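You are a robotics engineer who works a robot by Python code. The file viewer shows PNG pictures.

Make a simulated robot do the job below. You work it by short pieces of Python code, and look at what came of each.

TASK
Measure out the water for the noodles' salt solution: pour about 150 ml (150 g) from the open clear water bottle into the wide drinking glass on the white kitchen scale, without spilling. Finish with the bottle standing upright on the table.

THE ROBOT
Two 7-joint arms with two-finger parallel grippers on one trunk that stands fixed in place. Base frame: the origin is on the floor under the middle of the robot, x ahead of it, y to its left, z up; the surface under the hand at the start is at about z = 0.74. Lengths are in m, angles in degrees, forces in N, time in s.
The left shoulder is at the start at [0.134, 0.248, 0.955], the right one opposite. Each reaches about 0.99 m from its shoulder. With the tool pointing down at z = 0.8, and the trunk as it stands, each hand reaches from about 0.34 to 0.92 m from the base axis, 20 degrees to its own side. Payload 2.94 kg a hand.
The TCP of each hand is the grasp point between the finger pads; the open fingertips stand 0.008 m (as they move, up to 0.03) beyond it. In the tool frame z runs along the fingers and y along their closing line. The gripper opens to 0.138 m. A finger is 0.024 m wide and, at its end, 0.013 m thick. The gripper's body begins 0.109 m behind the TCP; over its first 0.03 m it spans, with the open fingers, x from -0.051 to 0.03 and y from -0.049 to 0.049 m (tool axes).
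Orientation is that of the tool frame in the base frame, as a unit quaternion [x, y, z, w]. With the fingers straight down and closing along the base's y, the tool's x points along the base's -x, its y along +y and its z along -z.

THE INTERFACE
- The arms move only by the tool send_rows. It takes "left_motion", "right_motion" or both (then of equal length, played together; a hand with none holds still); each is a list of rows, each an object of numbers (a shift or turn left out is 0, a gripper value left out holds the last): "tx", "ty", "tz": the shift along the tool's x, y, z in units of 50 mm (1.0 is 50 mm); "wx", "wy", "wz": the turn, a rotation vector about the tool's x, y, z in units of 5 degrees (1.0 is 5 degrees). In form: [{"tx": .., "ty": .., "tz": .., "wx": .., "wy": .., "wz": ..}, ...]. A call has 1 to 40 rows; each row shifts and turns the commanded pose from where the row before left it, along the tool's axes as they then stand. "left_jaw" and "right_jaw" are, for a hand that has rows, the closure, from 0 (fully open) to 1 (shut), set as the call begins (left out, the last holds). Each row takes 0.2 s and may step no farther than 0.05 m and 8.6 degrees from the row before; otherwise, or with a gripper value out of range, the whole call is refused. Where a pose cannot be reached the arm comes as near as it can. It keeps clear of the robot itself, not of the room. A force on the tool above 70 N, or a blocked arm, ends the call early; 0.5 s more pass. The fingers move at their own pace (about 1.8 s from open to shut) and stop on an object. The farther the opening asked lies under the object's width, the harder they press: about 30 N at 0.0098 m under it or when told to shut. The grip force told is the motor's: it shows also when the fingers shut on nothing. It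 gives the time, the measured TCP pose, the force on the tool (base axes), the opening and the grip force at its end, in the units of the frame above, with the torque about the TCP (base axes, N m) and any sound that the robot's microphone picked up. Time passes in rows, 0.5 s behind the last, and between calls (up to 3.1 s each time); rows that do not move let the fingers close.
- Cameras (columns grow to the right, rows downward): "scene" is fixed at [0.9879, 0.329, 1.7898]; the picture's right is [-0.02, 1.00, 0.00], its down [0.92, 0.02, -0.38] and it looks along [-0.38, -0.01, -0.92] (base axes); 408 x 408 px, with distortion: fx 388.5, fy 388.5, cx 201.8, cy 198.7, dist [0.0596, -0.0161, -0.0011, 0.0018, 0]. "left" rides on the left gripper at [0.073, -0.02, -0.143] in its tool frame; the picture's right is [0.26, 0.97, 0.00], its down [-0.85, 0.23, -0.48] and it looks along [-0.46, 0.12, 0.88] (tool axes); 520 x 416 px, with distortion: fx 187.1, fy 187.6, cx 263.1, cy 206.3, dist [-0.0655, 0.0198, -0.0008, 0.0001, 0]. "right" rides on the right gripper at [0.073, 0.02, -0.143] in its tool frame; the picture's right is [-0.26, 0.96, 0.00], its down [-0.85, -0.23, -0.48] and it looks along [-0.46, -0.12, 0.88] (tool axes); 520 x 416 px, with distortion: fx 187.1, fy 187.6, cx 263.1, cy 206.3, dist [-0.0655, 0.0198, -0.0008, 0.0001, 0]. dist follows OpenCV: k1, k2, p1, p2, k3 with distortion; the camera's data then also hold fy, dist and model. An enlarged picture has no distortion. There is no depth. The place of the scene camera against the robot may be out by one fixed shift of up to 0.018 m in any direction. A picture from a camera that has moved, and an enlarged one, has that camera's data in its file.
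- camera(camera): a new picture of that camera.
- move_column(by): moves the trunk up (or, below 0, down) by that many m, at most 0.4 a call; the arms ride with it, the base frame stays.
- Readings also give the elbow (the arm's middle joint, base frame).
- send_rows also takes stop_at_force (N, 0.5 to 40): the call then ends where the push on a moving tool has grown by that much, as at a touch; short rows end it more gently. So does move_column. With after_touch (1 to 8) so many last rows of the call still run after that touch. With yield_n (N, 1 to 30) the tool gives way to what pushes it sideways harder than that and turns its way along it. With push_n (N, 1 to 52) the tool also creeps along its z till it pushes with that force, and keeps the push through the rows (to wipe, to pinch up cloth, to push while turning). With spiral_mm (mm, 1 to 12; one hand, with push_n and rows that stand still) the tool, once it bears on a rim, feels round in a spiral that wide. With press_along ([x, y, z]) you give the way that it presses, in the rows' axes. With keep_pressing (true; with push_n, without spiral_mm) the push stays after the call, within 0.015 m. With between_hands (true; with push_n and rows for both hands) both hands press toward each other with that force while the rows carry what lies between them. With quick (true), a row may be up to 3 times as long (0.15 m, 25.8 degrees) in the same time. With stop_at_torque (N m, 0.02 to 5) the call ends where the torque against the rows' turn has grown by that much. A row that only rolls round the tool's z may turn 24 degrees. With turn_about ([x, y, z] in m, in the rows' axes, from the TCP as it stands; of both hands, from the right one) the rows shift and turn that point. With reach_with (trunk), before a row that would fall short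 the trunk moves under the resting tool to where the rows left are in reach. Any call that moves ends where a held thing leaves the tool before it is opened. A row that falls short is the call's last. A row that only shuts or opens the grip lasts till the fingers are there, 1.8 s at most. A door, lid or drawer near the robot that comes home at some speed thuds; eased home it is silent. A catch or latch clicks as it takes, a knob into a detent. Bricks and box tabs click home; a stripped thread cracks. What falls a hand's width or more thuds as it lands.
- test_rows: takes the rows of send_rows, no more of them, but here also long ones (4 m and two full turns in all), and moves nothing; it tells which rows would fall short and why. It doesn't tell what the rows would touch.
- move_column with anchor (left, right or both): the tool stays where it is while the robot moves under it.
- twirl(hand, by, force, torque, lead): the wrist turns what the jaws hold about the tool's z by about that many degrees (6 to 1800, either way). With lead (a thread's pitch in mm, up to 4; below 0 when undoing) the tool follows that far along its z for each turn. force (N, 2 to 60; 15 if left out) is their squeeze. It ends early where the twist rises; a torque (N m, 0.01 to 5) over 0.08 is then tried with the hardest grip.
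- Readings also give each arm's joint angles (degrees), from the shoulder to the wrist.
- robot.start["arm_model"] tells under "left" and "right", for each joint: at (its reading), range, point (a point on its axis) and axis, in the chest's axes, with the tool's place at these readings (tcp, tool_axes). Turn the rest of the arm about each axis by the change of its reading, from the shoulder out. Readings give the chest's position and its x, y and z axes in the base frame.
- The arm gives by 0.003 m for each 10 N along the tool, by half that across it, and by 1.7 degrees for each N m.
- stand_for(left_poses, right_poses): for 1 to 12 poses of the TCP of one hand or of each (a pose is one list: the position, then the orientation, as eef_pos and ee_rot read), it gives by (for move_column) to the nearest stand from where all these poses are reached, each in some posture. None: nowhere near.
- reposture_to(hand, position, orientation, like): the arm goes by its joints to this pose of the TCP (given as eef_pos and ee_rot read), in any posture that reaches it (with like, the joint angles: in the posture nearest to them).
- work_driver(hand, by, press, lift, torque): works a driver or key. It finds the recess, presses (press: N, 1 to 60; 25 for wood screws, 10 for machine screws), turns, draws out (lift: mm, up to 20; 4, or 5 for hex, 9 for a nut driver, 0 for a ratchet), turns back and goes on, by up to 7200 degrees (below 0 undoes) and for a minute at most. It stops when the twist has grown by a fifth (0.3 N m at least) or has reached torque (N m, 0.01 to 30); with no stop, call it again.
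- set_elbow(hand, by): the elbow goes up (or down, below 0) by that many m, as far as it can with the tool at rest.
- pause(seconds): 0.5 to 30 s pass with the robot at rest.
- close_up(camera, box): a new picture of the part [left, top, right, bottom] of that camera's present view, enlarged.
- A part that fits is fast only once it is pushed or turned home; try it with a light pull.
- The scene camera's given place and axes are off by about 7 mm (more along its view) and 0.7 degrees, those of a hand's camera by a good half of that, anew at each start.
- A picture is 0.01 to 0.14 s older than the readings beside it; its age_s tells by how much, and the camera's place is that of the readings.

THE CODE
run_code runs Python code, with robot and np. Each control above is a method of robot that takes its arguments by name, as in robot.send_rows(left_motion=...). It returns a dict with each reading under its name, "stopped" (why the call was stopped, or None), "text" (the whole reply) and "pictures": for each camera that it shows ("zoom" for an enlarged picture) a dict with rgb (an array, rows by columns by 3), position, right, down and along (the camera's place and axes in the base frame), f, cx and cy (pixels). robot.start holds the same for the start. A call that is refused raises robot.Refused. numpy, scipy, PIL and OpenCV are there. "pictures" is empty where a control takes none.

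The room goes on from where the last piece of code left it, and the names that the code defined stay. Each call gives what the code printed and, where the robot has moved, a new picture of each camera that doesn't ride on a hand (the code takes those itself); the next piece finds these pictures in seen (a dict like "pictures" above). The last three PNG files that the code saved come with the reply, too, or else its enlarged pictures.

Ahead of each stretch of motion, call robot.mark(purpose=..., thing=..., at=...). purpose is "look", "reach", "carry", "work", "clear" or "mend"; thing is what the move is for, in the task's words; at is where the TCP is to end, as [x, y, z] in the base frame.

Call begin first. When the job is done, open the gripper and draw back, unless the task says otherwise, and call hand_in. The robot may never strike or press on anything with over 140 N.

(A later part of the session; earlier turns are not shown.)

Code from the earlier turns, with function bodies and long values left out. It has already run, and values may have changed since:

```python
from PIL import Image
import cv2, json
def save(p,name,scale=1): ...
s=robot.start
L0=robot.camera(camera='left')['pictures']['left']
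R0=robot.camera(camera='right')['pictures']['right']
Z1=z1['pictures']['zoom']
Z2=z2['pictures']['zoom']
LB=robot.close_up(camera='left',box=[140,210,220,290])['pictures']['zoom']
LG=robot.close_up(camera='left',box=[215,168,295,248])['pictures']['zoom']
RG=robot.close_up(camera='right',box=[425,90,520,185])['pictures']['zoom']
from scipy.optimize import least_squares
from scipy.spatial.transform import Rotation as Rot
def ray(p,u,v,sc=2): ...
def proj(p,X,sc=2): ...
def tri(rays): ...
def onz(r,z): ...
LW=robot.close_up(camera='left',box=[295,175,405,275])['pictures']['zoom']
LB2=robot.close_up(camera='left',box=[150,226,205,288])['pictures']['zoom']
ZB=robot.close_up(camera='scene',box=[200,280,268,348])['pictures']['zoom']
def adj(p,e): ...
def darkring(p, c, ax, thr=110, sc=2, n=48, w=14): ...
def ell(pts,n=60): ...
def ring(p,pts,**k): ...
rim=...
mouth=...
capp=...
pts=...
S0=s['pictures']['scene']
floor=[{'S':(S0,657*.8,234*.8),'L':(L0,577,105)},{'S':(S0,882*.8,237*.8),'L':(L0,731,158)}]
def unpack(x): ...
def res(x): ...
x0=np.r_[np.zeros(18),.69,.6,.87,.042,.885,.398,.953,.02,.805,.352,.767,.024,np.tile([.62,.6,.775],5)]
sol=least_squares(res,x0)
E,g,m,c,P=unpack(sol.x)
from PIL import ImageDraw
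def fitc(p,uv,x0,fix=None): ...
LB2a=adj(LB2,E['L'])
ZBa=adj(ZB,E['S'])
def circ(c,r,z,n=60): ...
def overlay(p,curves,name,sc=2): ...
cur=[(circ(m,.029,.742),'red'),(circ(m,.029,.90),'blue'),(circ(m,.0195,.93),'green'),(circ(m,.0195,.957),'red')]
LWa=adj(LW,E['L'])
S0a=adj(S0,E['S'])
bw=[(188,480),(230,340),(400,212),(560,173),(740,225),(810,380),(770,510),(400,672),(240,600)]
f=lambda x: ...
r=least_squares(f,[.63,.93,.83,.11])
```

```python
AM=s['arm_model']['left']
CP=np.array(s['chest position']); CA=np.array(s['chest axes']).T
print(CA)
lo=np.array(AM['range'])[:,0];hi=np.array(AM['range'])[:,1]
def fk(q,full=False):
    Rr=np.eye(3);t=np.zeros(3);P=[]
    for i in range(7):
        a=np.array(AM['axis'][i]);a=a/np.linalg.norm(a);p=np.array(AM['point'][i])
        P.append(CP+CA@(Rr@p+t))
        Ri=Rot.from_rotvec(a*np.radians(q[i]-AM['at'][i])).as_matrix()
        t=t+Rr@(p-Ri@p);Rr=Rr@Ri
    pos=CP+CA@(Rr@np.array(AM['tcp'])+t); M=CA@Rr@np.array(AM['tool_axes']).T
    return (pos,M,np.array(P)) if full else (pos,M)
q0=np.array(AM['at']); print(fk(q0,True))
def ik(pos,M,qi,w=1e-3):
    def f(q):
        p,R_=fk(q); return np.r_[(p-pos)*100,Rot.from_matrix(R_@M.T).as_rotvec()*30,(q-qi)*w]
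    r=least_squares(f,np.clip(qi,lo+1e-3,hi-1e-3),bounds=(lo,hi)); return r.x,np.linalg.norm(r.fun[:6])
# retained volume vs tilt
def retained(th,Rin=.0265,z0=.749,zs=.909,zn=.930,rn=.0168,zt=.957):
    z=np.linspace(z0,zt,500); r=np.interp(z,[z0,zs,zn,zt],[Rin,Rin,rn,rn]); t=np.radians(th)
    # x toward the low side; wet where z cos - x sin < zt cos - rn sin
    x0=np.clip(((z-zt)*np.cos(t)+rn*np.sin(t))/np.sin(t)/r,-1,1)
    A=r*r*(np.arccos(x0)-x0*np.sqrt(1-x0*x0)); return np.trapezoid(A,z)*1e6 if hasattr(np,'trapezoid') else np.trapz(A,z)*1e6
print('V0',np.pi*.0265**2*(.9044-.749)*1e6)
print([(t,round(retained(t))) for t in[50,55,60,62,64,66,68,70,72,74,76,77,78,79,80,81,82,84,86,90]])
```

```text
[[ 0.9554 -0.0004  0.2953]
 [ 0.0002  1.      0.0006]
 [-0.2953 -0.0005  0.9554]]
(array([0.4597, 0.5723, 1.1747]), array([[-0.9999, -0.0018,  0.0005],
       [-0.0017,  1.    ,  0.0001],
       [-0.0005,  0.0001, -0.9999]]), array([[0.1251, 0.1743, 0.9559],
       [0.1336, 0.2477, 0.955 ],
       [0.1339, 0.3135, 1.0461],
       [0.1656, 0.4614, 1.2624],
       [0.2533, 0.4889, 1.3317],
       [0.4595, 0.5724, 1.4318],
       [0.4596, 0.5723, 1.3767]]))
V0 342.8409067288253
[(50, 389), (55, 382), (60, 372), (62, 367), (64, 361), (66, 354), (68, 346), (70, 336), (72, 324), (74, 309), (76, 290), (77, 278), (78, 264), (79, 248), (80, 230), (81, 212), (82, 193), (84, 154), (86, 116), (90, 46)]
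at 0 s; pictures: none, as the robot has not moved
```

```python
from scipy.spatial.transform import Slerp
R0a=adj(R0,E['R'])
print('canister top',tri([ray(S0a,275,457,2.5),ray(R0a,678,400)]))
print('canister corners',[onz(ray(S0a,u,v,2.5),1.03).round(3) for u,v in[(350,410),(328,525),(203,505)]])
print('table edge',onz(ray(S0a,600,447,2.5),.743))
def hand(yaw,pitch):
    return Rot.from_euler('z',yaw,degrees=True)*Rot.from_euler('y',-(90-pitch),degrees=True)*Rot.from_quat([0,1,0,0])
def rows_from(p0,r0,poses):
    rows=[];p=np.array(p0,float);r=r0
    for P,Rr in poses:
        d=r.inv().apply(np.array(P)-p)/.05; w=np.degrees((r.inv()*Rr).as_rotvec())/5
        rows.append(dict(zip(['tx','ty','tz','wx','wy','wz'],[float(v) for v in np.r_[d,w]]))); p=np.array(P,float);r=Rr
    return rows
def mx(rows):
    return (max(np.linalg.norm([r['tx'],r['ty'],r['tz']]) for r in rows)*.05,max(np.linalg.norm([r['wx'],r['wy'],r['wz']]) for r in rows)*5)
def ease(n,a=.25):
    t=(np.arange(n)+.5)/n; v=np.minimum(1,np.minimum(t,1-t)/a); v=np.sin(v*np.pi/2); return np.cumsum(v)/v.sum()
def bez(P,t):
    P=[np.array(p,float) for p in P]
    while len(P)>1: P=[a*(1-t)+b*t for a,b in zip(P[:-1],P[1:])]
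    return P[0]
YAW,PIT=20,20
Rg=hand(YAW,PIT); print(Rg.as_matrix())
G=np.array([m[0],m[1],.84]); az=Rg.apply([0,0,1])
pre=G-.095*az
p0=np.array(s['left_eef_pos']);r0=Rot.from_quat(s['left_ee_rot'])
sl=Slerp([0,1],Rot.concatenate([r0,Rg]))
app=[(bez([p0,p0+[.14,-.10,-.06],pre-.09*az,pre],t),sl(min(1,t/.93))) for t in ease(18)]
rows=rows_from(p0,r0,app);print(mx(rows))
def pourpose(th,yaw,lip,H=.117,rl=.0195):
    d=np.array([-np.sin(np.radians(yaw)),np.cos(np.radians(yaw)),0]); T=Rot.from_rotvec(np.cross([0,0,1],d)*np.radians(th))
    return np.array(lip)-T.apply(d*rl+[0,0,H]),T*hand(yaw,PIT)
PY=58; d=np.array([-np.sin(np.radians(PY)),np.cos(np.radians(PY)),0])
lip=np.r_[g[:2],.897]-.01*d
rest=[(G,Rg),(G+[0,0,.04],Rg),pourpose(30,45,lip+[0,0,.08]-.03*d),pourpose(60,PY,lip+[0,0,.01]),pourpose(72,PY,lip),pourpose(86,PY,lip)]
q=q0.copy()
for P_,R_ in app[1::2]+rest:
    q,e=ik(P_,R_.as_matrix(),q,w=1e-2); J=fk(q,True)[2]; print(P_.round(3),q.round(0),round(e,3),'elb',J[3].round(2),'wr',J[5].round(2))
print(robot.test_rows(left_motion=rows_from(p0,r0,app+rest))['text'])
```

```text
canister top (array([0.6302, 0.1192, 1.0178]), [0.0012, 0.0012])
canister corners [array([0.589, 0.181, 1.03 ]), array([0.697, 0.173, 1.03 ]), array([0.682, 0.067, 1.03 ])]
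table edge [0.4791 0.4242 0.743 ]
[[-0.3214 -0.342   0.883 ]
 [-0.117   0.9397  0.3214]
 [-0.9397 -0.     -0.342 ]]
(np.float64(0.041015885567645044), np.float64(5.27636473556602))
[0.48  0.56  1.165] [  24.  145.    3.   71.  141. -110.   -1.] 0.004 elb [0.16 0.46 1.26] wr [0.46 0.56 1.42]
[0.526 0.524 1.135] [ 29. 145.   1.  84. 141. -94.   9.] 0.012 elb [0.14 0.46 1.26] wr [0.47 0.51 1.39]
[0.579 0.481 1.09 ] [ 32. 146.  -1. 100. 136. -74.  21.] 0.014 elb [0.13 0.46 1.26] wr [0.48 0.46 1.33]
[0.628 0.44  1.039] [ 29. 147.  -2. 115. 124. -54.  38.] 0.017 elb [0.14 0.46 1.27] wr [0.49 0.41 1.26]
[0.673 0.405 0.987] [ 21. 147.  -1. 126.  94. -39.  69.] 0.036 elb [0.17 0.45 1.27] wr [0.51 0.36 1.18]
[0.716 0.379 0.939] [  3. 140.   9. 129.  56. -44. 102.] 0.036 elb [0.23 0.49 1.23] wr [0.52 0.32 1.09]
[0.755 0.364 0.9  ] [-18. 143.  18. 125.  30. -52. 126.] 0.022 elb [0.3  0.47 1.2 ] wr [0.54 0.29 1.02]
[0.785 0.363 0.878] [-29. 147.  22. 119.  19. -57. 138.] 0.01 elb [0.34 0.46 1.18] wr [0.56 0.28 0.97]
[0.796 0.366 0.872] [-32. 147.  24. 117.  19. -56. 138.] 0.002 elb [0.34 0.46 1.17] wr [0.57 0.28 0.96]
[0.88  0.397 0.84 ] [-54. 147.  44.  96.  17. -50. 129.] 0.031 elb [0.38 0.47 1.1 ] wr [0.65 0.31 0.93]
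[0.88  0.397 0.88 ] [-50. 145.  44.  97.  22. -49. 124.] 0.004 elb [0.37 0.47 1.12] wr [0.65 0.31 0.97]
[0.782 0.521 0.885] [-52. 129.  47. 110.  19. -65. 152.] 0.012 elb [0.3  0.55 1.1 ] wr [0.58 0.38 0.96]
[0.797 0.532 0.865] [-66. 132.  64. 103.  21. -72. 172.] 5.258 elb [0.32 0.54 1.07] wr [0.61 0.37 0.96]
[0.802 0.528 0.879] [-66. 130.  70. 103.  24. -69. 172.] 9.282 elb [0.31 0.55 1.07] wr [0.62 0.38 1.  ]
[0.803 0.528 0.908] [-66. 127.  77. 102.  28. -66. 172.] 13.409 elb [0.3  0.55 1.08] wr [0.61 0.4  1.05]
left hand would fall short: row 22, 23, 24 (row 22: joint 1, 7 at its end (1 is at the shoulder); short by 0.011 m and 13.0 degrees; another posture of the arm reaches the last pose; with reach_with the robot looks for a place from which the rows are in reach)
at 0 s; pictures: scene
```

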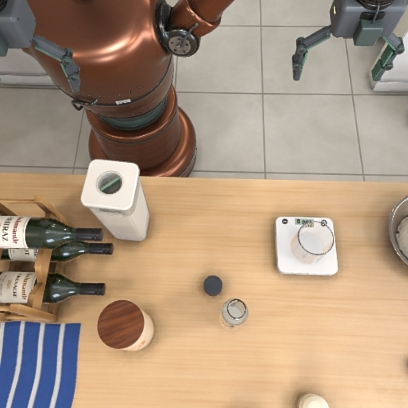

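```python
def hand(yaw,pitch,roll=-180):
    return Rot.from_euler('z',yaw,degrees=True)*Rot.from_euler('y',-(90-pitch),degrees=True)*Rot.from_quat([0,1,0,0])*Rot.from_euler('z',roll,degrees=True)
def plan(YAW,PIT_,PY,show=True):
    global PIT; PIT=PIT_
    Rg=hand(YAW,PIT); az=Rg.apply([0,0,1]); pre=G-.095*az
    app=[(bez([p0,p0+[.14,-.08,-.04],pre-.07*az+[0,0,.03],pre],t),hand(YAW*t,90+(PIT-90)*t,-180*t)) for t in ease(32,.15)]
    d=np.array([-np.sin(np.radians(PY)),np.cos(np.radians(PY)),0]); lip=np.r_[g[:2],.897]-.01*d
    rest=[(G,Rg),(G+[0,0,.04],Rg),pourpose(30,(YAW+2*PY)/3,lip+[0,0,.08]-.03*d),pourpose(60,PY,lip+[0,0,.01]),pourpose(72,PY,lip),pourpose(88,PY,lip)]
    print(YAW,PIT,PY,mx(rows_from(p0,r0,app)))
    q=q0.copy()
    for P_,R_ in app[3::4]+rest:
        q,e=ik(P_,R_.as_matrix(),q,w=1e-2); J=fk(q,True)[2]
        if show: print(P_.round(3),q.round(0),round(e,3),'elb',J[3].round(2),'wr',J[5].round(2))
    print(robot.test_rows(left_motion=rows_from(p0,r0,app+rest))['text'])
    return app,rest
_=plan(15,15,55)
_=plan(15,15,40,False)
_=plan(10,20,60,False)
```

```text
15 15 55 (np.float64(0.020949079806466153), np.float64(7.3131537364197445))
[0.494 0.554 1.161] [  24.  147.    1.   72.  144. -105.   13.] 0.009 elb [0.16 0.45 1.27] wr [0.47 0.55 1.42]
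[0.55  0.515 1.125] [ 29. 147.  -1.  86. 144. -86.  48.] 0.018 elb [0.14 0.46 1.27] wr [0.48 0.51 1.37]
[0.604 0.475 1.077] [ 31. 147.  -4. 102. 138. -65.  84.] 0.021 elb [0.13 0.46 1.27] wr [0.49 0.46 1.31]
[0.654 0.437 1.022] [ 28. 147.  -5. 117. 121. -43. 130.] 0.035 elb [0.15 0.46 1.27] wr [0.5  0.42 1.23]
[0.699 0.405 0.967] [ 17. 147.  -3. 120. 102. -28. 172.] 3.478 elb [0.18 0.45 1.26] wr [0.53 0.4  1.17]
[0.74  0.382 0.918] [  5. 147.  -3. 113. 123.  -8. 172.] 11.439 elb [0.23 0.45 1.25] wr [0.56 0.46 1.1 ]
[0.774 0.372 0.879] [-17. 147.   7. 119. 164.  40. 149.] 10.473 elb [0.3  0.45 1.21] wr [0.52 0.43 0.93]
[0.791 0.373 0.865] [-29. 147.  16. 116. 164.  52. 160.] 10.008 elb [0.34 0.46 1.18] wr [0.53 0.42 0.89]
[0.88  0.397 0.84 ] [-50. 147.  38.  95. 164.  43. 153.] 9.268 elb [0.38 0.47 1.11] wr [0.62 0.43 0.86]
[0.88  0.397 0.88 ] [-41. 147.  30.  96. 164.  38. 157.] 9.864 elb [0.36 0.46 1.15] wr [0.62 0.44 0.9 ]
[0.777 0.517 0.885] [-66. 124.  60. 110. 164.  64. 162.] 12.583 elb [0.27 0.57 1.07] wr [0.52 0.46 0.84]
[0.793 0.526 0.865] [-66. 123.  62. 114. 164.  73. 172.] 16.232 elb [0.27 0.57 1.07] wr [0.51 0.44 0.84]
[0.799 0.523 0.879] [-66. 122.  65. 116. 164.  75. 172.] 18.484 elb [0.26 0.57 1.07] wr [0.51 0.43 0.86]
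[0.799 0.523 0.912] [-66. 123.  71. 118. 164.  81. 172.] 22.153 elb [0.27 0.57 1.08] wr [0.52 0.4  0.89]
left hand would fall short: row 19, 20, 21, 22, 23, 24, 25, 26, 27, 28, 29, 30, 31, 32, 33, 34, 35, 36, 37, 38 (row 19: joint 7 at its end (1 is at the shoulder); short by 0.005 m and 2.0 degrees; another posture of the arm reaches the last pose; with reach_with the robot looks for a place from which the rows are in reach)
15 15 40 (np.float64(0.020949079806466153), np.float64(7.3131537364197445))
left hand would fall short: row 19, 20, 21, 22, 23, 24, 25, 26, 27, 28, 29, 30, 31, 32, 33, 34, 35, 36, 37, 38 (row 19: joint 7 at its end (1 is at the shoulder); short by 0.005 m and 2.0 degrees; another posture of the arm reaches the last pose; with reach_with the robot looks for a place from which the rows are in reach)
10 20 60 (np.float64(0.02032604691550749), np.float64(7.090206907466113))
left hand would fall short: row 20, 21, 22, 23, 24, 25, 26, 27, 28, 29, 30, 31, 32, 33, 34, 35, 36, 37, 38 (row 20: joint 2, 7 at its end (1 is at the shoulder); short by 0.006 m and 2.0 degrees; another posture of the arm reaches the last pose; with reach_with the robot looks for a place from which the rows are in reach)
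at 0 s; pictures: scene
```

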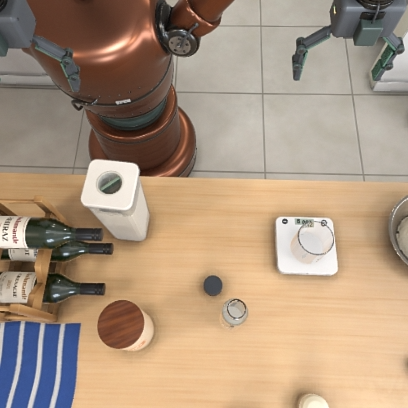

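```python
def plan(YAW,PIT_,PY,show=True):
    global PIT; PIT=PIT_
    Rg=hand(YAW,PIT); az=Rg.apply([0,0,1]); pre=G-.095*az
    app=[(bez([p0,p0+[.14,-.08,-.04],pre-.07*az+[0,0,.03],pre],t),hand(YAW*t,90+(PIT-90)*t,180*t)) for t in ease(28,.15)]
    d=np.array([-np.sin(np.radians(PY)),np.cos(np.radians(PY)),0]); lip=np.r_[g[:2],.897]-.01*d
    rest=[(G,Rg),(G+[0,0,.04],Rg),pourpose(30,(YAW+2*PY)/3,lip+[0,0,.08]-.03*d),pourpose(60,PY,lip+[0,0,.01]),pourpose(72,PY,lip),pourpose(88,PY,lip)]
    print(YAW,PIT,PY,mx(rows_from(p0,r0,app)))
    q=q0.copy()
    for P_,R_ in app[3::4]+rest:
        q,e=ik(P_,R_.as_matrix(),q,w=1e-2); J=fk(q,True)[2]
        if show: print(P_.round(3),q.round(0),round(e,3),'elb',J[3].round(2),'wr',J[5].round(2))
    print(robot.test_rows(left_motion=rows_from(p0,r0,app+rest))['text'])
    return app,rest
_=plan(15,15,55)
_=plan(15,15,40,False)
_=plan(15,20,60)
```

```text
15 15 55 (np.float64(0.023924627722649184), np.float64(7.601529236631787))
[0.502 0.549 1.157] [  26.  141.    8.   75.  138. -106.  -13.] 0.005 elb [0.16 0.48 1.25] wr [0.47 0.55 1.41]
[0.566 0.504 1.113] [ 31. 133.  11.  93. 128. -91. -25.] 0.011 elb [0.15 0.52 1.22] wr [0.48 0.5  1.35]
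[0.626 0.458 1.054] [ 33. 125.  10. 111. 112. -74. -36.] 0.011 elb [0.16 0.55 1.18] wr [0.49 0.44 1.27]
[0.68  0.418 0.991] [ 21. 125.  10. 124.  87. -56. -42.] 0.012 elb [0.18 0.55 1.17] wr [0.51 0.39 1.18]
[0.729 0.387 0.931] [ -3. 130.  14. 127.  48. -44. -35.] 0.027 elb [0.23 0.53 1.18] wr [0.52 0.35 1.08]
[0.77  0.372 0.884] [-24. 140.  18. 121.  14. -49. -29.] 0.02 elb [0.3  0.49 1.18] wr [0.54 0.32 0.98]
[0.791 0.373 0.865] [-32. 147.  17. 117.   4. -56. -32.] 0.006 elb [0.34 0.46 1.17] wr [0.55 0.31 0.93]
[0.88  0.397 0.84 ] [-53. 147.  37.  95.   3. -47. -39.] 0.025 elb [0.38 0.47 1.1 ] wr [0.64 0.33 0.91]
[0.88  0.397 0.88 ] [-47. 145.  36.  97.   8. -45. -44.] 0.004 elb [0.37 0.47 1.12] wr [0.64 0.33 0.95]
[0.777 0.517 0.885] [-48. 130.  40. 111.  13. -67. -22.] 0.01 elb [0.3  0.54 1.11] wr [0.57 0.38 0.94]
[0.793 0.526 0.865] [-60. 138.  46. 104.  13. -77.  14.] 0.013 elb [0.35 0.52 1.08] wr [0.6  0.36 0.9 ]
[0.799 0.523 0.879] [-61. 137.  49. 103.  10. -78.  25.] 0.004 elb [0.34 0.52 1.08] wr [0.6  0.36 0.9 ]
[0.799 0.523 0.912] [-62. 136.  52. 103.   6. -79.  38.] 0.004 elb [0.34 0.53 1.08] wr [0.6  0.36 0.91]
every row is in reach
15 15 40 (np.float64(0.023924627722649184), np.float64(7.601529236631787))
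every row is in reach
15 20 60 (np.float64(0.023614901026286758), np.float64(7.485052546785905))
[0.502 0.549 1.158] [  25.  142.    8.   74.  138. -107.  -14.] 0.004 elb [0.16 0.48 1.25] wr [0.47 0.55 1.41]
[0.567 0.504 1.115] [ 29. 134.  12.  91. 130. -91. -26.] 0.009 elb [0.16 0.51 1.22] wr [0.49 0.5  1.36]
[0.627 0.459 1.059] [ 28. 128.  13. 107. 115. -75. -38.] 0.009 elb [0.17 0.54 1.19] wr [0.5  0.44 1.28]
[0.683 0.418 0.998] [ 18. 128.  14. 120.  94. -56. -46.] 0.01 elb [0.19 0.54 1.19] wr [0.52 0.39 1.19]
[0.732 0.388 0.94 ] [ -2. 132.  16. 125.  59. -44. -43.] 0.022 elb [0.23 0.52 1.19] wr [0.53 0.35 1.1 ]
[0.773 0.373 0.893] [-21. 139.  19. 121.  25. -45. -38.] 0.02 elb [0.29 0.49 1.18] wr [0.55 0.32 1.01]
[0.793 0.374 0.872] [-29. 145.  18. 117.  11. -50. -40.] 0.007 elb [0.33 0.47 1.18] wr [0.56 0.31 0.96]
[0.88  0.397 0.84 ] [-50. 147.  36.  96.  11. -42. -44.] 0.022 elb [0.38 0.47 1.12] wr [0.65 0.33 0.93]
[0.88  0.397 0.88 ] [-44. 146.  34.  97.  16. -41. -49.] 0.005 elb [0.36 0.47 1.14] wr [0.65 0.33 0.97]
[0.782 0.523 0.885] [-44. 131.  37. 110.  19. -63. -24.] 0.011 elb [0.3  0.54 1.11] wr [0.58 0.38 0.96]
[0.799 0.535 0.865] [-57. 138.  44. 103.  17. -74.  14.] 0.014 elb [0.35 0.51 1.09] wr [0.61 0.36 0.91]
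[0.805 0.532 0.879] [-59. 138.  46. 102.  12. -75.  25.] 0.004 elb [0.34 0.52 1.08] wr [0.61 0.36 0.91]
[0.805 0.532 0.912] [-60. 136.  49. 101.   6. -77.  39.] 0.005 elb [0.34 0.52 1.08] wr [0.61 0.37 0.92]
every row is in reach
at 0 s; pictures: scene
```

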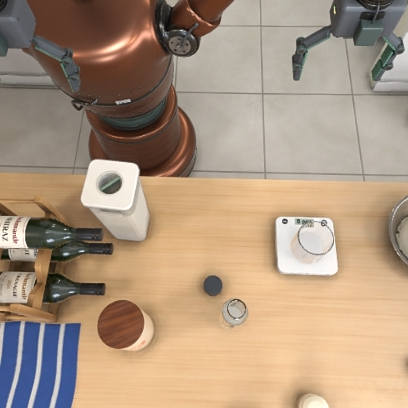

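```python
ZD=robot.close_up(camera='scene',box=[280,200,348,268])['pictures']['zoom']; ZDa=adj(ZD,E['S'])
def bottle_curves(P_,R_,col,zg=.84,Rgr=None):
    Rgr=Rgr or hand(0,PIT); out=[]
    for z,r in[(.957,.0195),(.944,.0195),(.93,.0195),(.91,.0285),(.88,.0285),(.84,.0285),(.79,.0285),(.743,.0285)]:
        c=circ([0,0],r,z-zg); out.append((P_+(R_*Rgr.inv()).apply(c),col))
    return out
def box_curves(P_,R_,x,y,z,col):
    o=[]
    for zz in z: o.append((P_+R_.apply([[x[0],y[0],zz],[x[1],y[0],zz],[x[1],y[1],zz],[x[0],y[1],zz],[x[0],y[0],zz]]),col))
    for xx in x:
        for yy in y: o.append((P_+R_.apply([[xx,yy,z[0]],[xx,yy,z[1]]]),col))
    return o
PIT=15
cur=[]
for PY,col in((55,'red'),(80,'blue')):
    d=np.array([-np.sin(np.radians(PY)),np.cos(np.radians(PY)),0]); lip=np.r_[g[:2],.893]-.012*d
    P_,R_=pourpose(81,PY,lip); cur+=bottle_curves(P_,R_,col)+box_curves(P_,R_,(-.051,.03),(-.049,.049),(-.25,-.109),col)+box_curves(P_,R_,(.03,.095),(-.05,.02),(-.17,-.125),col)
overlay(ZDa,cur,'o1.png'); overlay(S0a,cur,'o2.png',2.5)
```

```text
at 0 s; pictures: o1.png, o2.png
```

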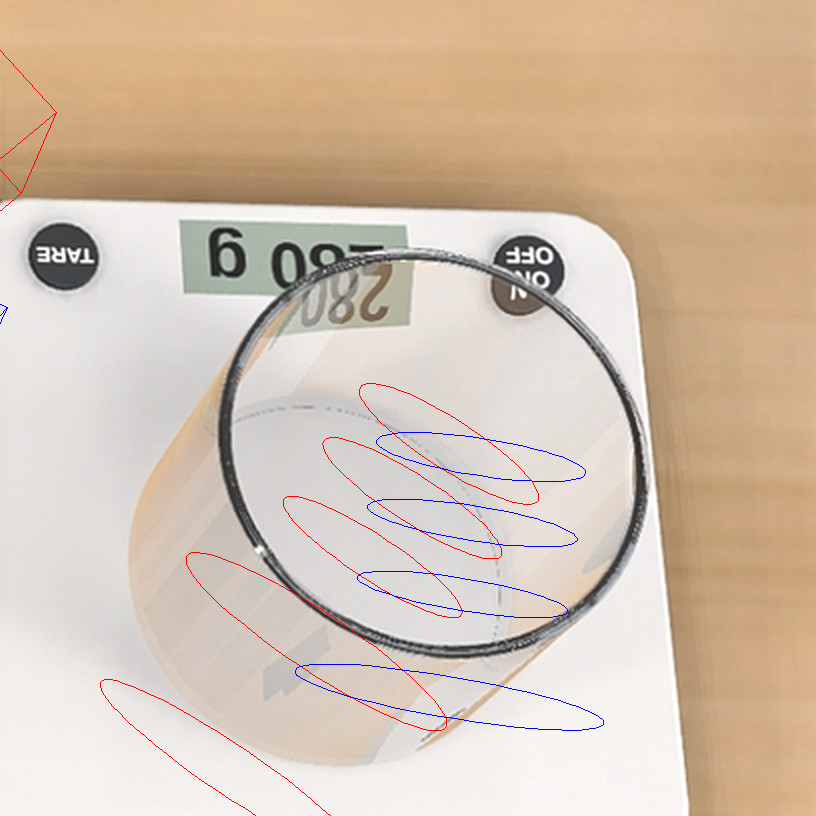

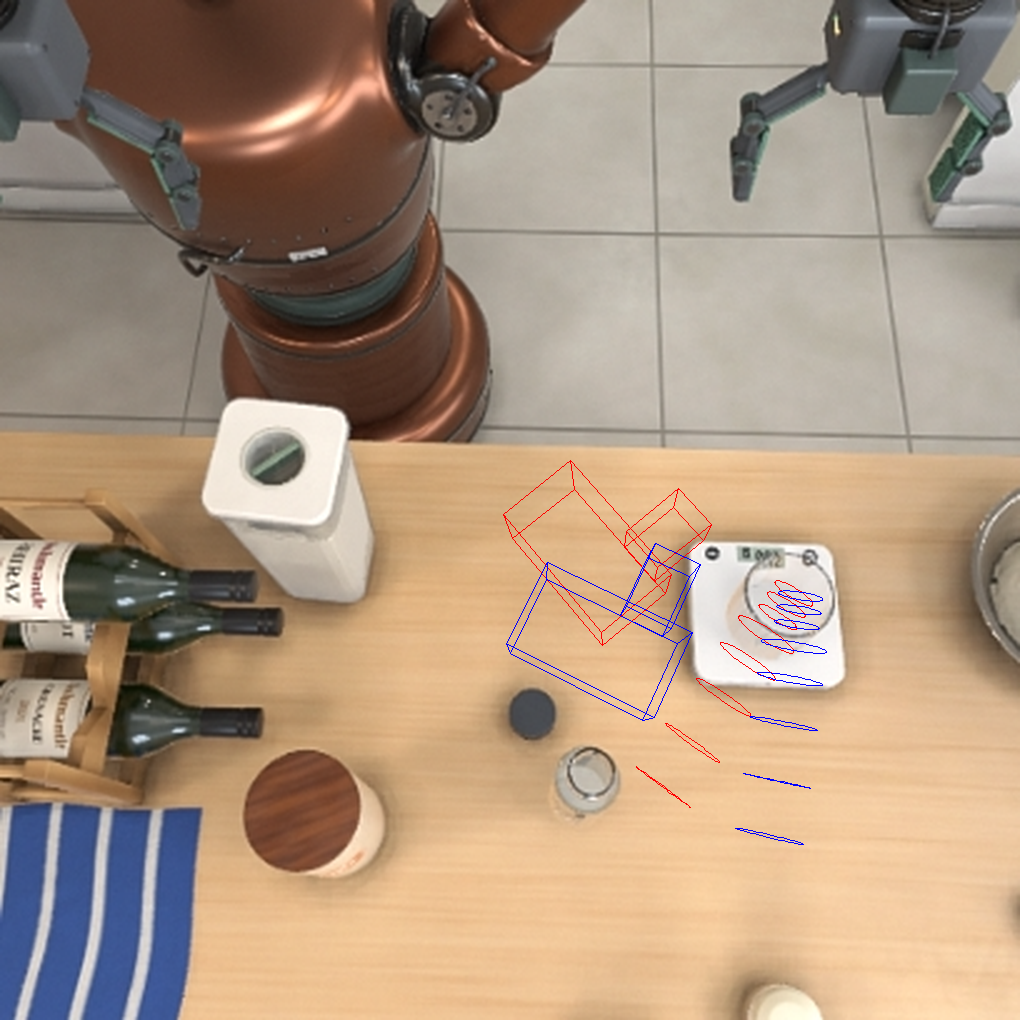

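```python
YAW,PIT,PY=15,15,55
Rg=hand(YAW,PIT); az=Rg.apply([0,0,1]); pre=G-.095*az
app=[(bez([p0,p0+[.14,-.08,-.04],pre-.07*az+[0,0,.02],pre],t),hand(YAW*t,90+(PIT-90)*t,180*t)) for t in ease(26,.15)]
rows=rows_from(p0,r0,app); print(mx(rows))
robot.mark(purpose='reach',thing='open clear water bottle',at=[float(v) for v in G])
r=robot.send_rows(left_motion=rows,left_jaw=0.15)
print(r['text']); cmd=app[-1]; print(cmd[0],cmd[1].as_quat())
L1=robot.camera(camera='left')['pictures']['left']; save(L1,'L1.png',2)
r_pre=r
```

```text
(np.float64(0.026028806922953958), np.float64(8.173152675238583))
time_s: 6.5
left_eef_pos: [0.7893, 0.3718, 0.8651]
left_ee_rot: [0.787, 0.102, 0.603, -0.08]
left_force: [-0.4, -0.1, -0.1]
left_ft_torque: [0.01, 0.03, 0.05]
left_grip_width: 0.1166
left_grasp_force: 0.0
left_joint angles: [-40.3, 139.4, 30.5, 116.9, 4.9, -58.6, -43.8]
left_elbow: [0.3327, 0.4979, 1.1352]
right_eef_pos: [0.5107, 0.0032, 1.1926]
right_ee_rot: [0.0, 1.0, 0.0, 0.0]
right_force: [0.8, -0.1, 0.3]
right_ft_torque: [-0.02, 0.01, -0.02]
right_grip_width: 0.1382
right_grasp_force: 0.1
right_joint angles: [156.4, 43.7, -90.7, 60.6, -44.8, 115.4, -122.9]
right_elbow: [0.3809, -0.2745, 1.2799]
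left joints allow a turn about the tool's z of: [140.0, -230.0]
trunk travel left (down, up): [-0.133, 0.601]
chest position: [0.1077, 0.0005, 0.9605]
chest axes: [[0.955, -0.0001, -0.2966], [0.0, 1.0, -0.0004], [0.2966, 0.0003, 0.955]]
[0.791  0.373  0.8646] [ 0.7866  0.1036  0.6036 -0.0795]
at 6 s; pictures: scene, L1.png
```

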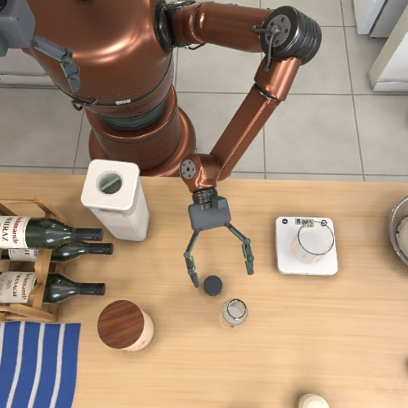

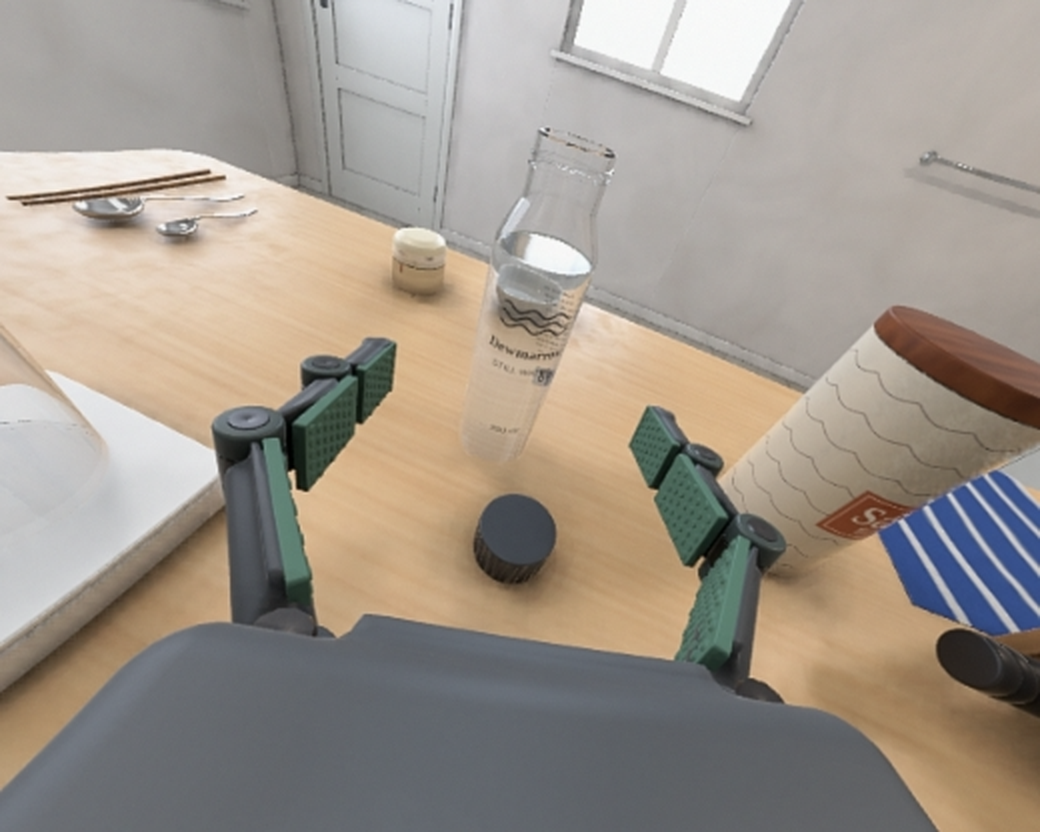

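```python
LC=robot.close_up(camera='left',box=[235,55,325,150])['pictures']['zoom']
LD=robot.close_up(camera='left',box=[205,200,305,300])['pictures']['zoom']
ZF=robot.close_up(camera='scene',box=[175,235,275,335])['pictures']['zoom']
print({k:v for k,v in L1.items() if k!='rgb'})
cur=[(circ(m,.0285,.743),'red'),(circ(m,.0265,.9044),'blue'),(circ(m,.0195,.93),'green'),(circ(m,.0182,.9573),'red'),(circ(c,c[3],c[2]),'yellow')]
overlay(LC,cur,'o1.png');overlay(LD,cur,'o2.png')
Pm=np.array(r['left_eef_pos']);Rm=Rot.from_quat(r['left_ee_rot'])
cur+=[(Pm+Rm.apply([[.012,sg*.0583,-.03],[.012,sg*.0583,.018],[-.012,sg*.0583,.018]]),'cyan') for sg in(1,-1)]
overlay(adj(ZF,E['S']),cur,'o3.png')
```

```text
{'position': array([0.6706, 0.3592, 0.9733]), 'right': array([ 0.3134, -0.9155,  0.252 ]), 'down': array([-0.5984, -0.3965, -0.6962]), 'along': array([ 0.7374,  0.0673, -0.6722]), 'f': 187.1, 'cx': 263.1, 'cy': 206.3, 'fy': 187.6, 'dist': array([-0.0655,  0.0198, -0.0008,  0.0001,  0.    ]), 'model': 'radial', 'age_s': 0.042}
at 6 s; pictures: o1.png, o2.png, o3.png
```

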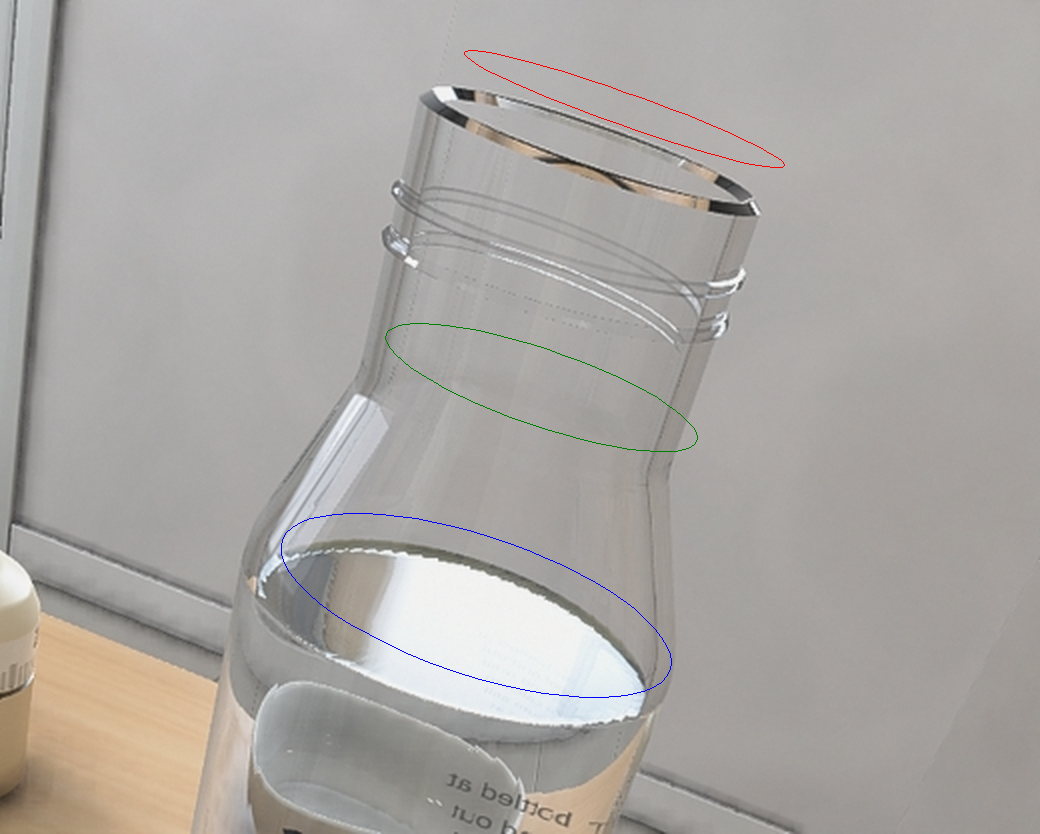

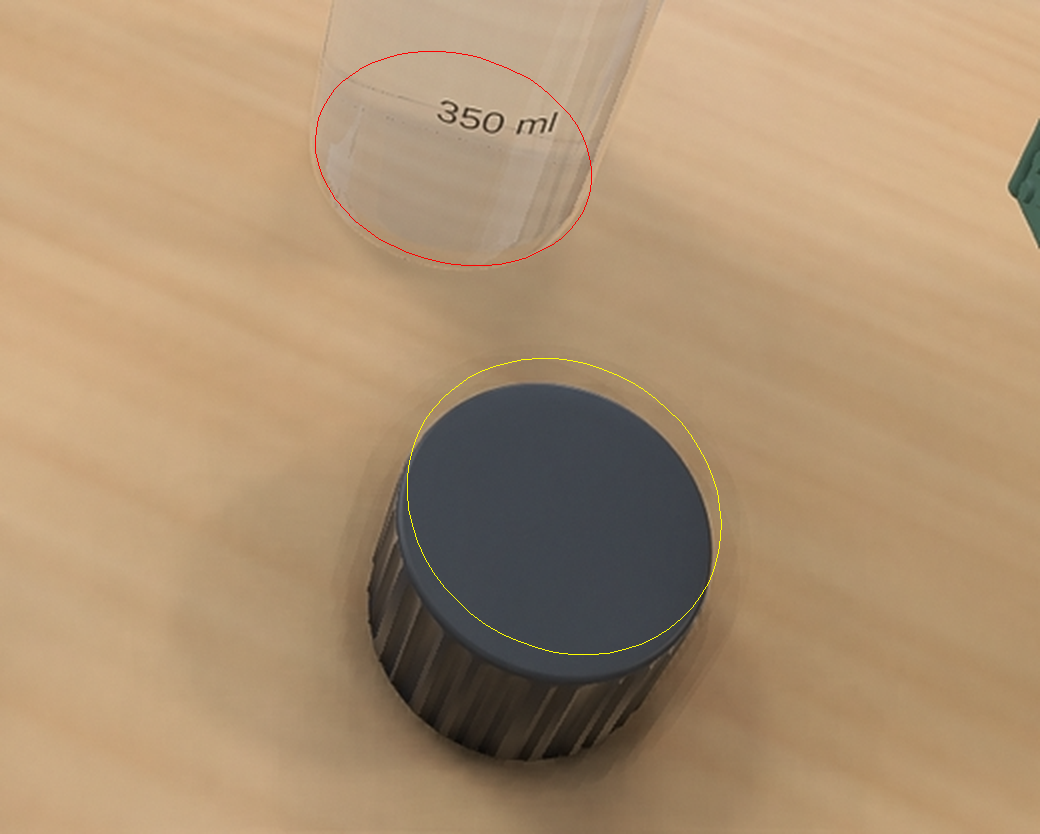

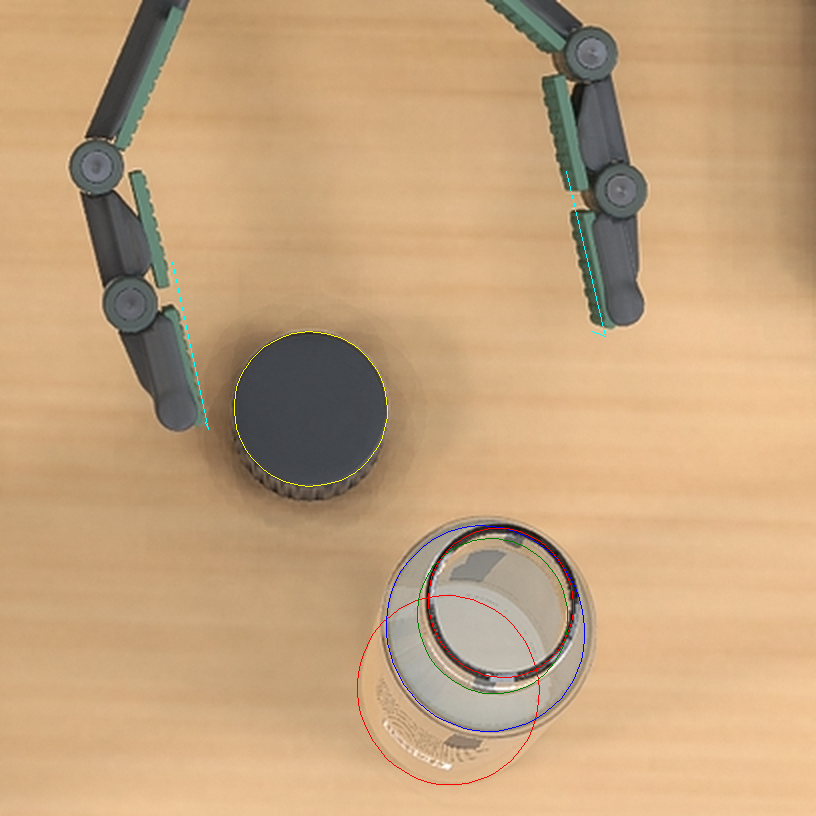

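```python
def adj(p,e):
    q=dict(p); B=np.c_[p['right'],p['down'],p['along']]; B2=B@Rot.from_rotvec(e[3:6]).as_matrix()
    q['position']=p['position']+B@e[:3]
    for i,k in enumerate(('right','down','along')): q[k]=B2[:,i]
    return q
def cdist(q,cc,uv):
    C=proj(q,circ(cc,cc[3],cc[2],181)); A=C[:-1];D=C[1:]-A; out=[]
    for x in np.array(uv,float):
        t=np.clip(((x-A)*D).sum(1)/(D*D).sum(1),0,1); V=x-(A+t[:,None]*D); n=np.linalg.norm(V,axis=1); i=n.argmin()
        out.append(n[i]*np.sign(D[i,0]*V[i,1]-D[i,1]*V[i,0]))
    return np.array(out)
obs=[('g',k,p,uv) for k,(p,uv) in rim.items()]+[('m',k,p,uv) for k,(p,uv) in mouth.items()]+[('c',k,p,uv) for k,(p,uv) in capp.items()]
obs+=[('m','L',LC,[(429,96),(470,124),(540,155),(610,183),(680,202),(752,208),(725,183),(680,161),(600,129),(500,101),(460,92)]),
      ('c','L',LD,[(399,505),(430,430),(535,384),(640,420),(712,560),(680,640),(575,682),(460,640)]),
      ('cb','L',LD,[(368,610),(400,700),(460,746),(530,760),(600,738)]),
      ('b','L',LD,[(311,150),(335,212),(400,258),(470,270),(540,252),(580,214)]),
      ('b','L',LB2,[(630,58),(690,39),(750,58),(790,100),(800,140)]),
      ('w','L',LC,[(260,585),(290,552),(370,541),(480,566),(590,628),(645,700),(580,725),(450,700),(330,655)]),
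      ('w','L',LB2,[(355,498),(375,462),(430,445),(500,457),(560,497),(585,550)])]
# finger joint caps (tool +x side), symmetric about tool y=0
fj=[((ZF,96,166),(L1,760,535),(ZF,591,53),(L1,247,420)),((ZF,129,303),(L1,703,454),(ZF,620,189),(L1,325,363))]
def unpack(x):
    return {'S':x[0:6],'L':x[6:12],'R':x[12:18]},x[18:22],x[22:26],x[26:30],x[30:45].reshape(-1,3),x[45:50],x[50:].reshape(-1,3)
def res(x):
    E,g,m,c,P,(zt,rb,rc,zw,rw),F=unpack(x); r=[]
    r+=list(E['S'][:3]/.012)+list(E['S'][3:]/np.radians(.5))
    for k in'LR': r+=list(E[k][:3]/.003)+list(E[k][3:]/np.radians(.3))
    C={'g':g,'m':m,'c':c,'cb':[c[0],c[1],zt,rc],'b':[m[0],m[1],zt+.002,rb],'w':[m[0],m[1],zw,rw]}
    for n,k,p,uv in obs: r+=list(cdist(adj(p,E[k]),C[n],uv)/(3 if n in'gmc' else 6))
    for X,o in zip(P,pts.values()):
        for k,(p,u,v) in o.items(): r+=list((proj(adj(p,E[k]),X)[0]-[u,v])/2)
    r+=list((P[:,2]-P[:,2].mean())/.001)+[(rc-c[3])/.001]
    for f,o in zip(F,fj):
        for i,(p,u,v) in enumerate(o):
            X=Pm+Rm.apply(f*[1,1 if i<2 else -1,1]); r+=list((proj(adj(p,E['S' if i%2==0 else 'L']),X)[0]-[u,v])/(3 if i%2==0 else 2))
        r.append((f[0]-.013)/.002)
    return np.array(r)
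x0=np.r_[np.zeros(18),g,m,c,P.ravel(),.742,.0285,.0245,.902,.0265,.013,.068,-.05,.013,.068,-.015]
sol=least_squares(res,x0,x_scale=.001); E,g,m,c,P,ex,F=unpack(sol.x)
print(E,'\nglass',g,'\nmouth',m,'\ncap',c,'\n',P,ex,F,np.sqrt(np.mean(sol.fun**2)))
print(np.sqrt(np.diag(np.linalg.inv(sol.jac.T@sol.jac)))[18:30])
LCa=adj(LC,E['L'])
# silhouette profile of the bottle
def prof(q,u,v):
    o,d=ray(q,u,v); t=((m[:2]-o[:2])@d[:2])/(d[:2]@d[:2]); X=o+t*d; return round(X[2],4),round(np.linalg.norm(X[:2]-m[:2]),4)
print([prof(LCa,*p) for p in[(418,105),(385,265),(360,370),(320,425),(270,500),(243,560),(230,630),(196,820)]])
print([prof(LCa,*p) for p in[(759,218),(712,345),(672,470),(670,530),(674,600),(668,670),(648,740),(622,825)]])
```

```text
{'S': array([ 0.0094,  0.0013,  0.0088,  0.0069, -0.0139, -0.0065]), 'L': array([ 0.0026, -0.0021,  0.0001,  0.0006, -0.0037,  0.0025]), 'R': array([-0.0008,  0.0005,  0.0019, -0.0032, -0.0041, -0.0015])} 
glass [0.6937 0.596  0.8666 0.042 ] 
mouth [0.8796 0.3972 0.9551 0.0183] 
cap [0.7985 0.3504 0.7701 0.0241] 
 [[0.6193 0.5434 0.7697]
 [0.6194 0.6495 0.7698]
 [0.6095 0.5704 0.7695]
 [0.6271 0.5705 0.7695]
 [0.6094 0.6222 0.7692]] [0.7425 0.0281 0.0243 0.9027 0.0262] [[ 0.0135  0.0734 -0.0613]
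 [ 0.0142  0.0721 -0.0213]] 0.3792193159912337
[0.0014 0.0005 0.0017 0.0001 0.0012 0.0005 0.0014 0.0001 0.0014 0.0004 0.0017 0.0002]
[(np.float64(0.954), np.float64(0.0194)), (np.float64(0.9391), np.float64(0.0192)), (np.float64(0.9282), np.float64(0.0194)), (np.float64(0.9213), np.float64(0.0227)), (np.float64(0.9117), np.float64(0.0268)), (np.float64(0.904), np.float64(0.0287)), (np.float64(0.8949), np.float64(0.0287)), (np.float64(0.8674), np.float64(0.0285))]
[(np.float64(0.9543), np.float64(0.0195)), (np.float64(0.9418), np.float64(0.0192)), (np.float64(0.9285), np.float64(0.0197)), (np.float64(0.9223), np.float64(0.022)), (np.float64(0.915), np.float64(0.0255)), (np.float64(0.9069), np.float64(0.0279)), (np.float64(0.8977), np.float64(0.0288)), (np.float64(0.8856), np.float64(0.0297))]
at 6 s; pictures: none, as the robot has not moved
```

```python
def go(poses,**k):
    global cmd,r
    rows=rows_from(cmd[0],cmd[1],poses); a,b=mx(rows); assert a<=.05 and b<=8.6,(a,b)
    r=robot.send_rows(left_motion=rows,**k); cmd=poses[-1]
    Pm=np.array(r['left_eef_pos']);Rm=Rot.from_quat(r['left_ee_rot'])
    print('t',r['time_s'],'stopped',r['stopped'],'pos',Pm,'err',Pm-cmd[0],'roterr',np.degrees((Rm*cmd[1].inv()).as_rotvec()).round(2),'F',r['left_force'],'T',r['left_ft_torque'],'w',r['left_grip_width'],r['left_grasp_force'],'q',r['left_joint angles'])
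    for l in r['text'].split('\n'):
        if any(w in l.lower() for w in('sound','short','heard','stop','slip')): print(l)
    return r
G=np.array([m[0],m[1],.84])-.003*az
a0=cmd[0]
robot.mark(purpose='reach',thing='open clear water bottle',at=[float(v) for v in G])
go([(a0+(G-a0)*t,Rg) for t in ease(7,.35)])
assert r['stopped'] is None
go([(G,Rg)],left_jaw=0.68)
print(r['text'])
L2=robot.camera(camera='left')['pictures']['left']; save(L2,'L2.png',2)
ZF2=robot.close_up(camera='scene',box=[190,255,280,345])['pictures']['zoom']
cur=[(circ(m,.0281,.7445),'red'),(circ(m,.0183,m[2]),'red')]
overlay(adj(ZF2,E['S']),cur,'o3.png')
```

```text
t 8.6 stopped None pos [0.8765 0.3946 0.8421] err [-0.0003 -0.0019  0.0013] roterr [ 0.12  0.26 -0.11] F [0.5, -0.6, -1.0] T [0.02, -0.11, 0.0] w 0.1166 0.0 q [-50.5, 146.3, 35.6, 97.5, 4.0, -47.7, -40.0]
t 10.4 stopped None pos [0.8758 0.3951 0.8428] err [-0.001  -0.0014  0.002 ] roterr [ 0.1  -0.07 -0.01] F [-1.3, 1.3, -0.1] T [0.08, 0.07, 0.0] w 0.0559 29.8 q [-50.8, 146.5, 35.7, 96.9, 3.8, -47.6, -39.6]
time_s: 10.4
left_eef_pos: [0.8758, 0.3951, 0.8428]
left_ee_rot: [0.786, 0.103, 0.604, -0.08]
left_force: [-1.3, 1.3, -0.1]
left_mean force: [-0.56, 0.33, -0.14]
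left_ft_torque: [0.08, 0.07, 0.0]
left_grip_width: 0.0559
left_grasp_force: 29.8
left_joint angles: [-50.8, 146.5, 35.7, 96.9, 3.8, -47.6, -39.6]
left_elbow: [0.3765, 0.4725, 1.1075]
right_eef_pos: [0.5107, 0.0035, 1.1926]
right_ee_rot: [0.0, 1.0, 0.0, 0.0]
right_force: [-1.1, 0.5, -0.2]
right_mean force: [-0.25, -0.07, 0.07]
right_ft_torque: [0.03, 0.02, 0.01]
right_grip_width: 0.1382
right_grasp_force: 0.0
right_joint angles: [156.6, 43.6, -90.6, 60.4, -44.8, 115.7, -122.9]
right_elbow: [0.3816, -0.2729, 1.278]
left joints allow a turn about the tool's z of: [130.0, -220.0]
trunk travel left (down, up): [-0.133, 0.601]
chest position: [0.1072, 0.0008, 0.9584]
chest axes: [[0.9544, -0.0001, -0.2987], [0.0, 1.0, -0.0006], [0.2987, 0.0006, 0.9544]]
at 10 s; pictures: scene, L2.png, o3.png
```

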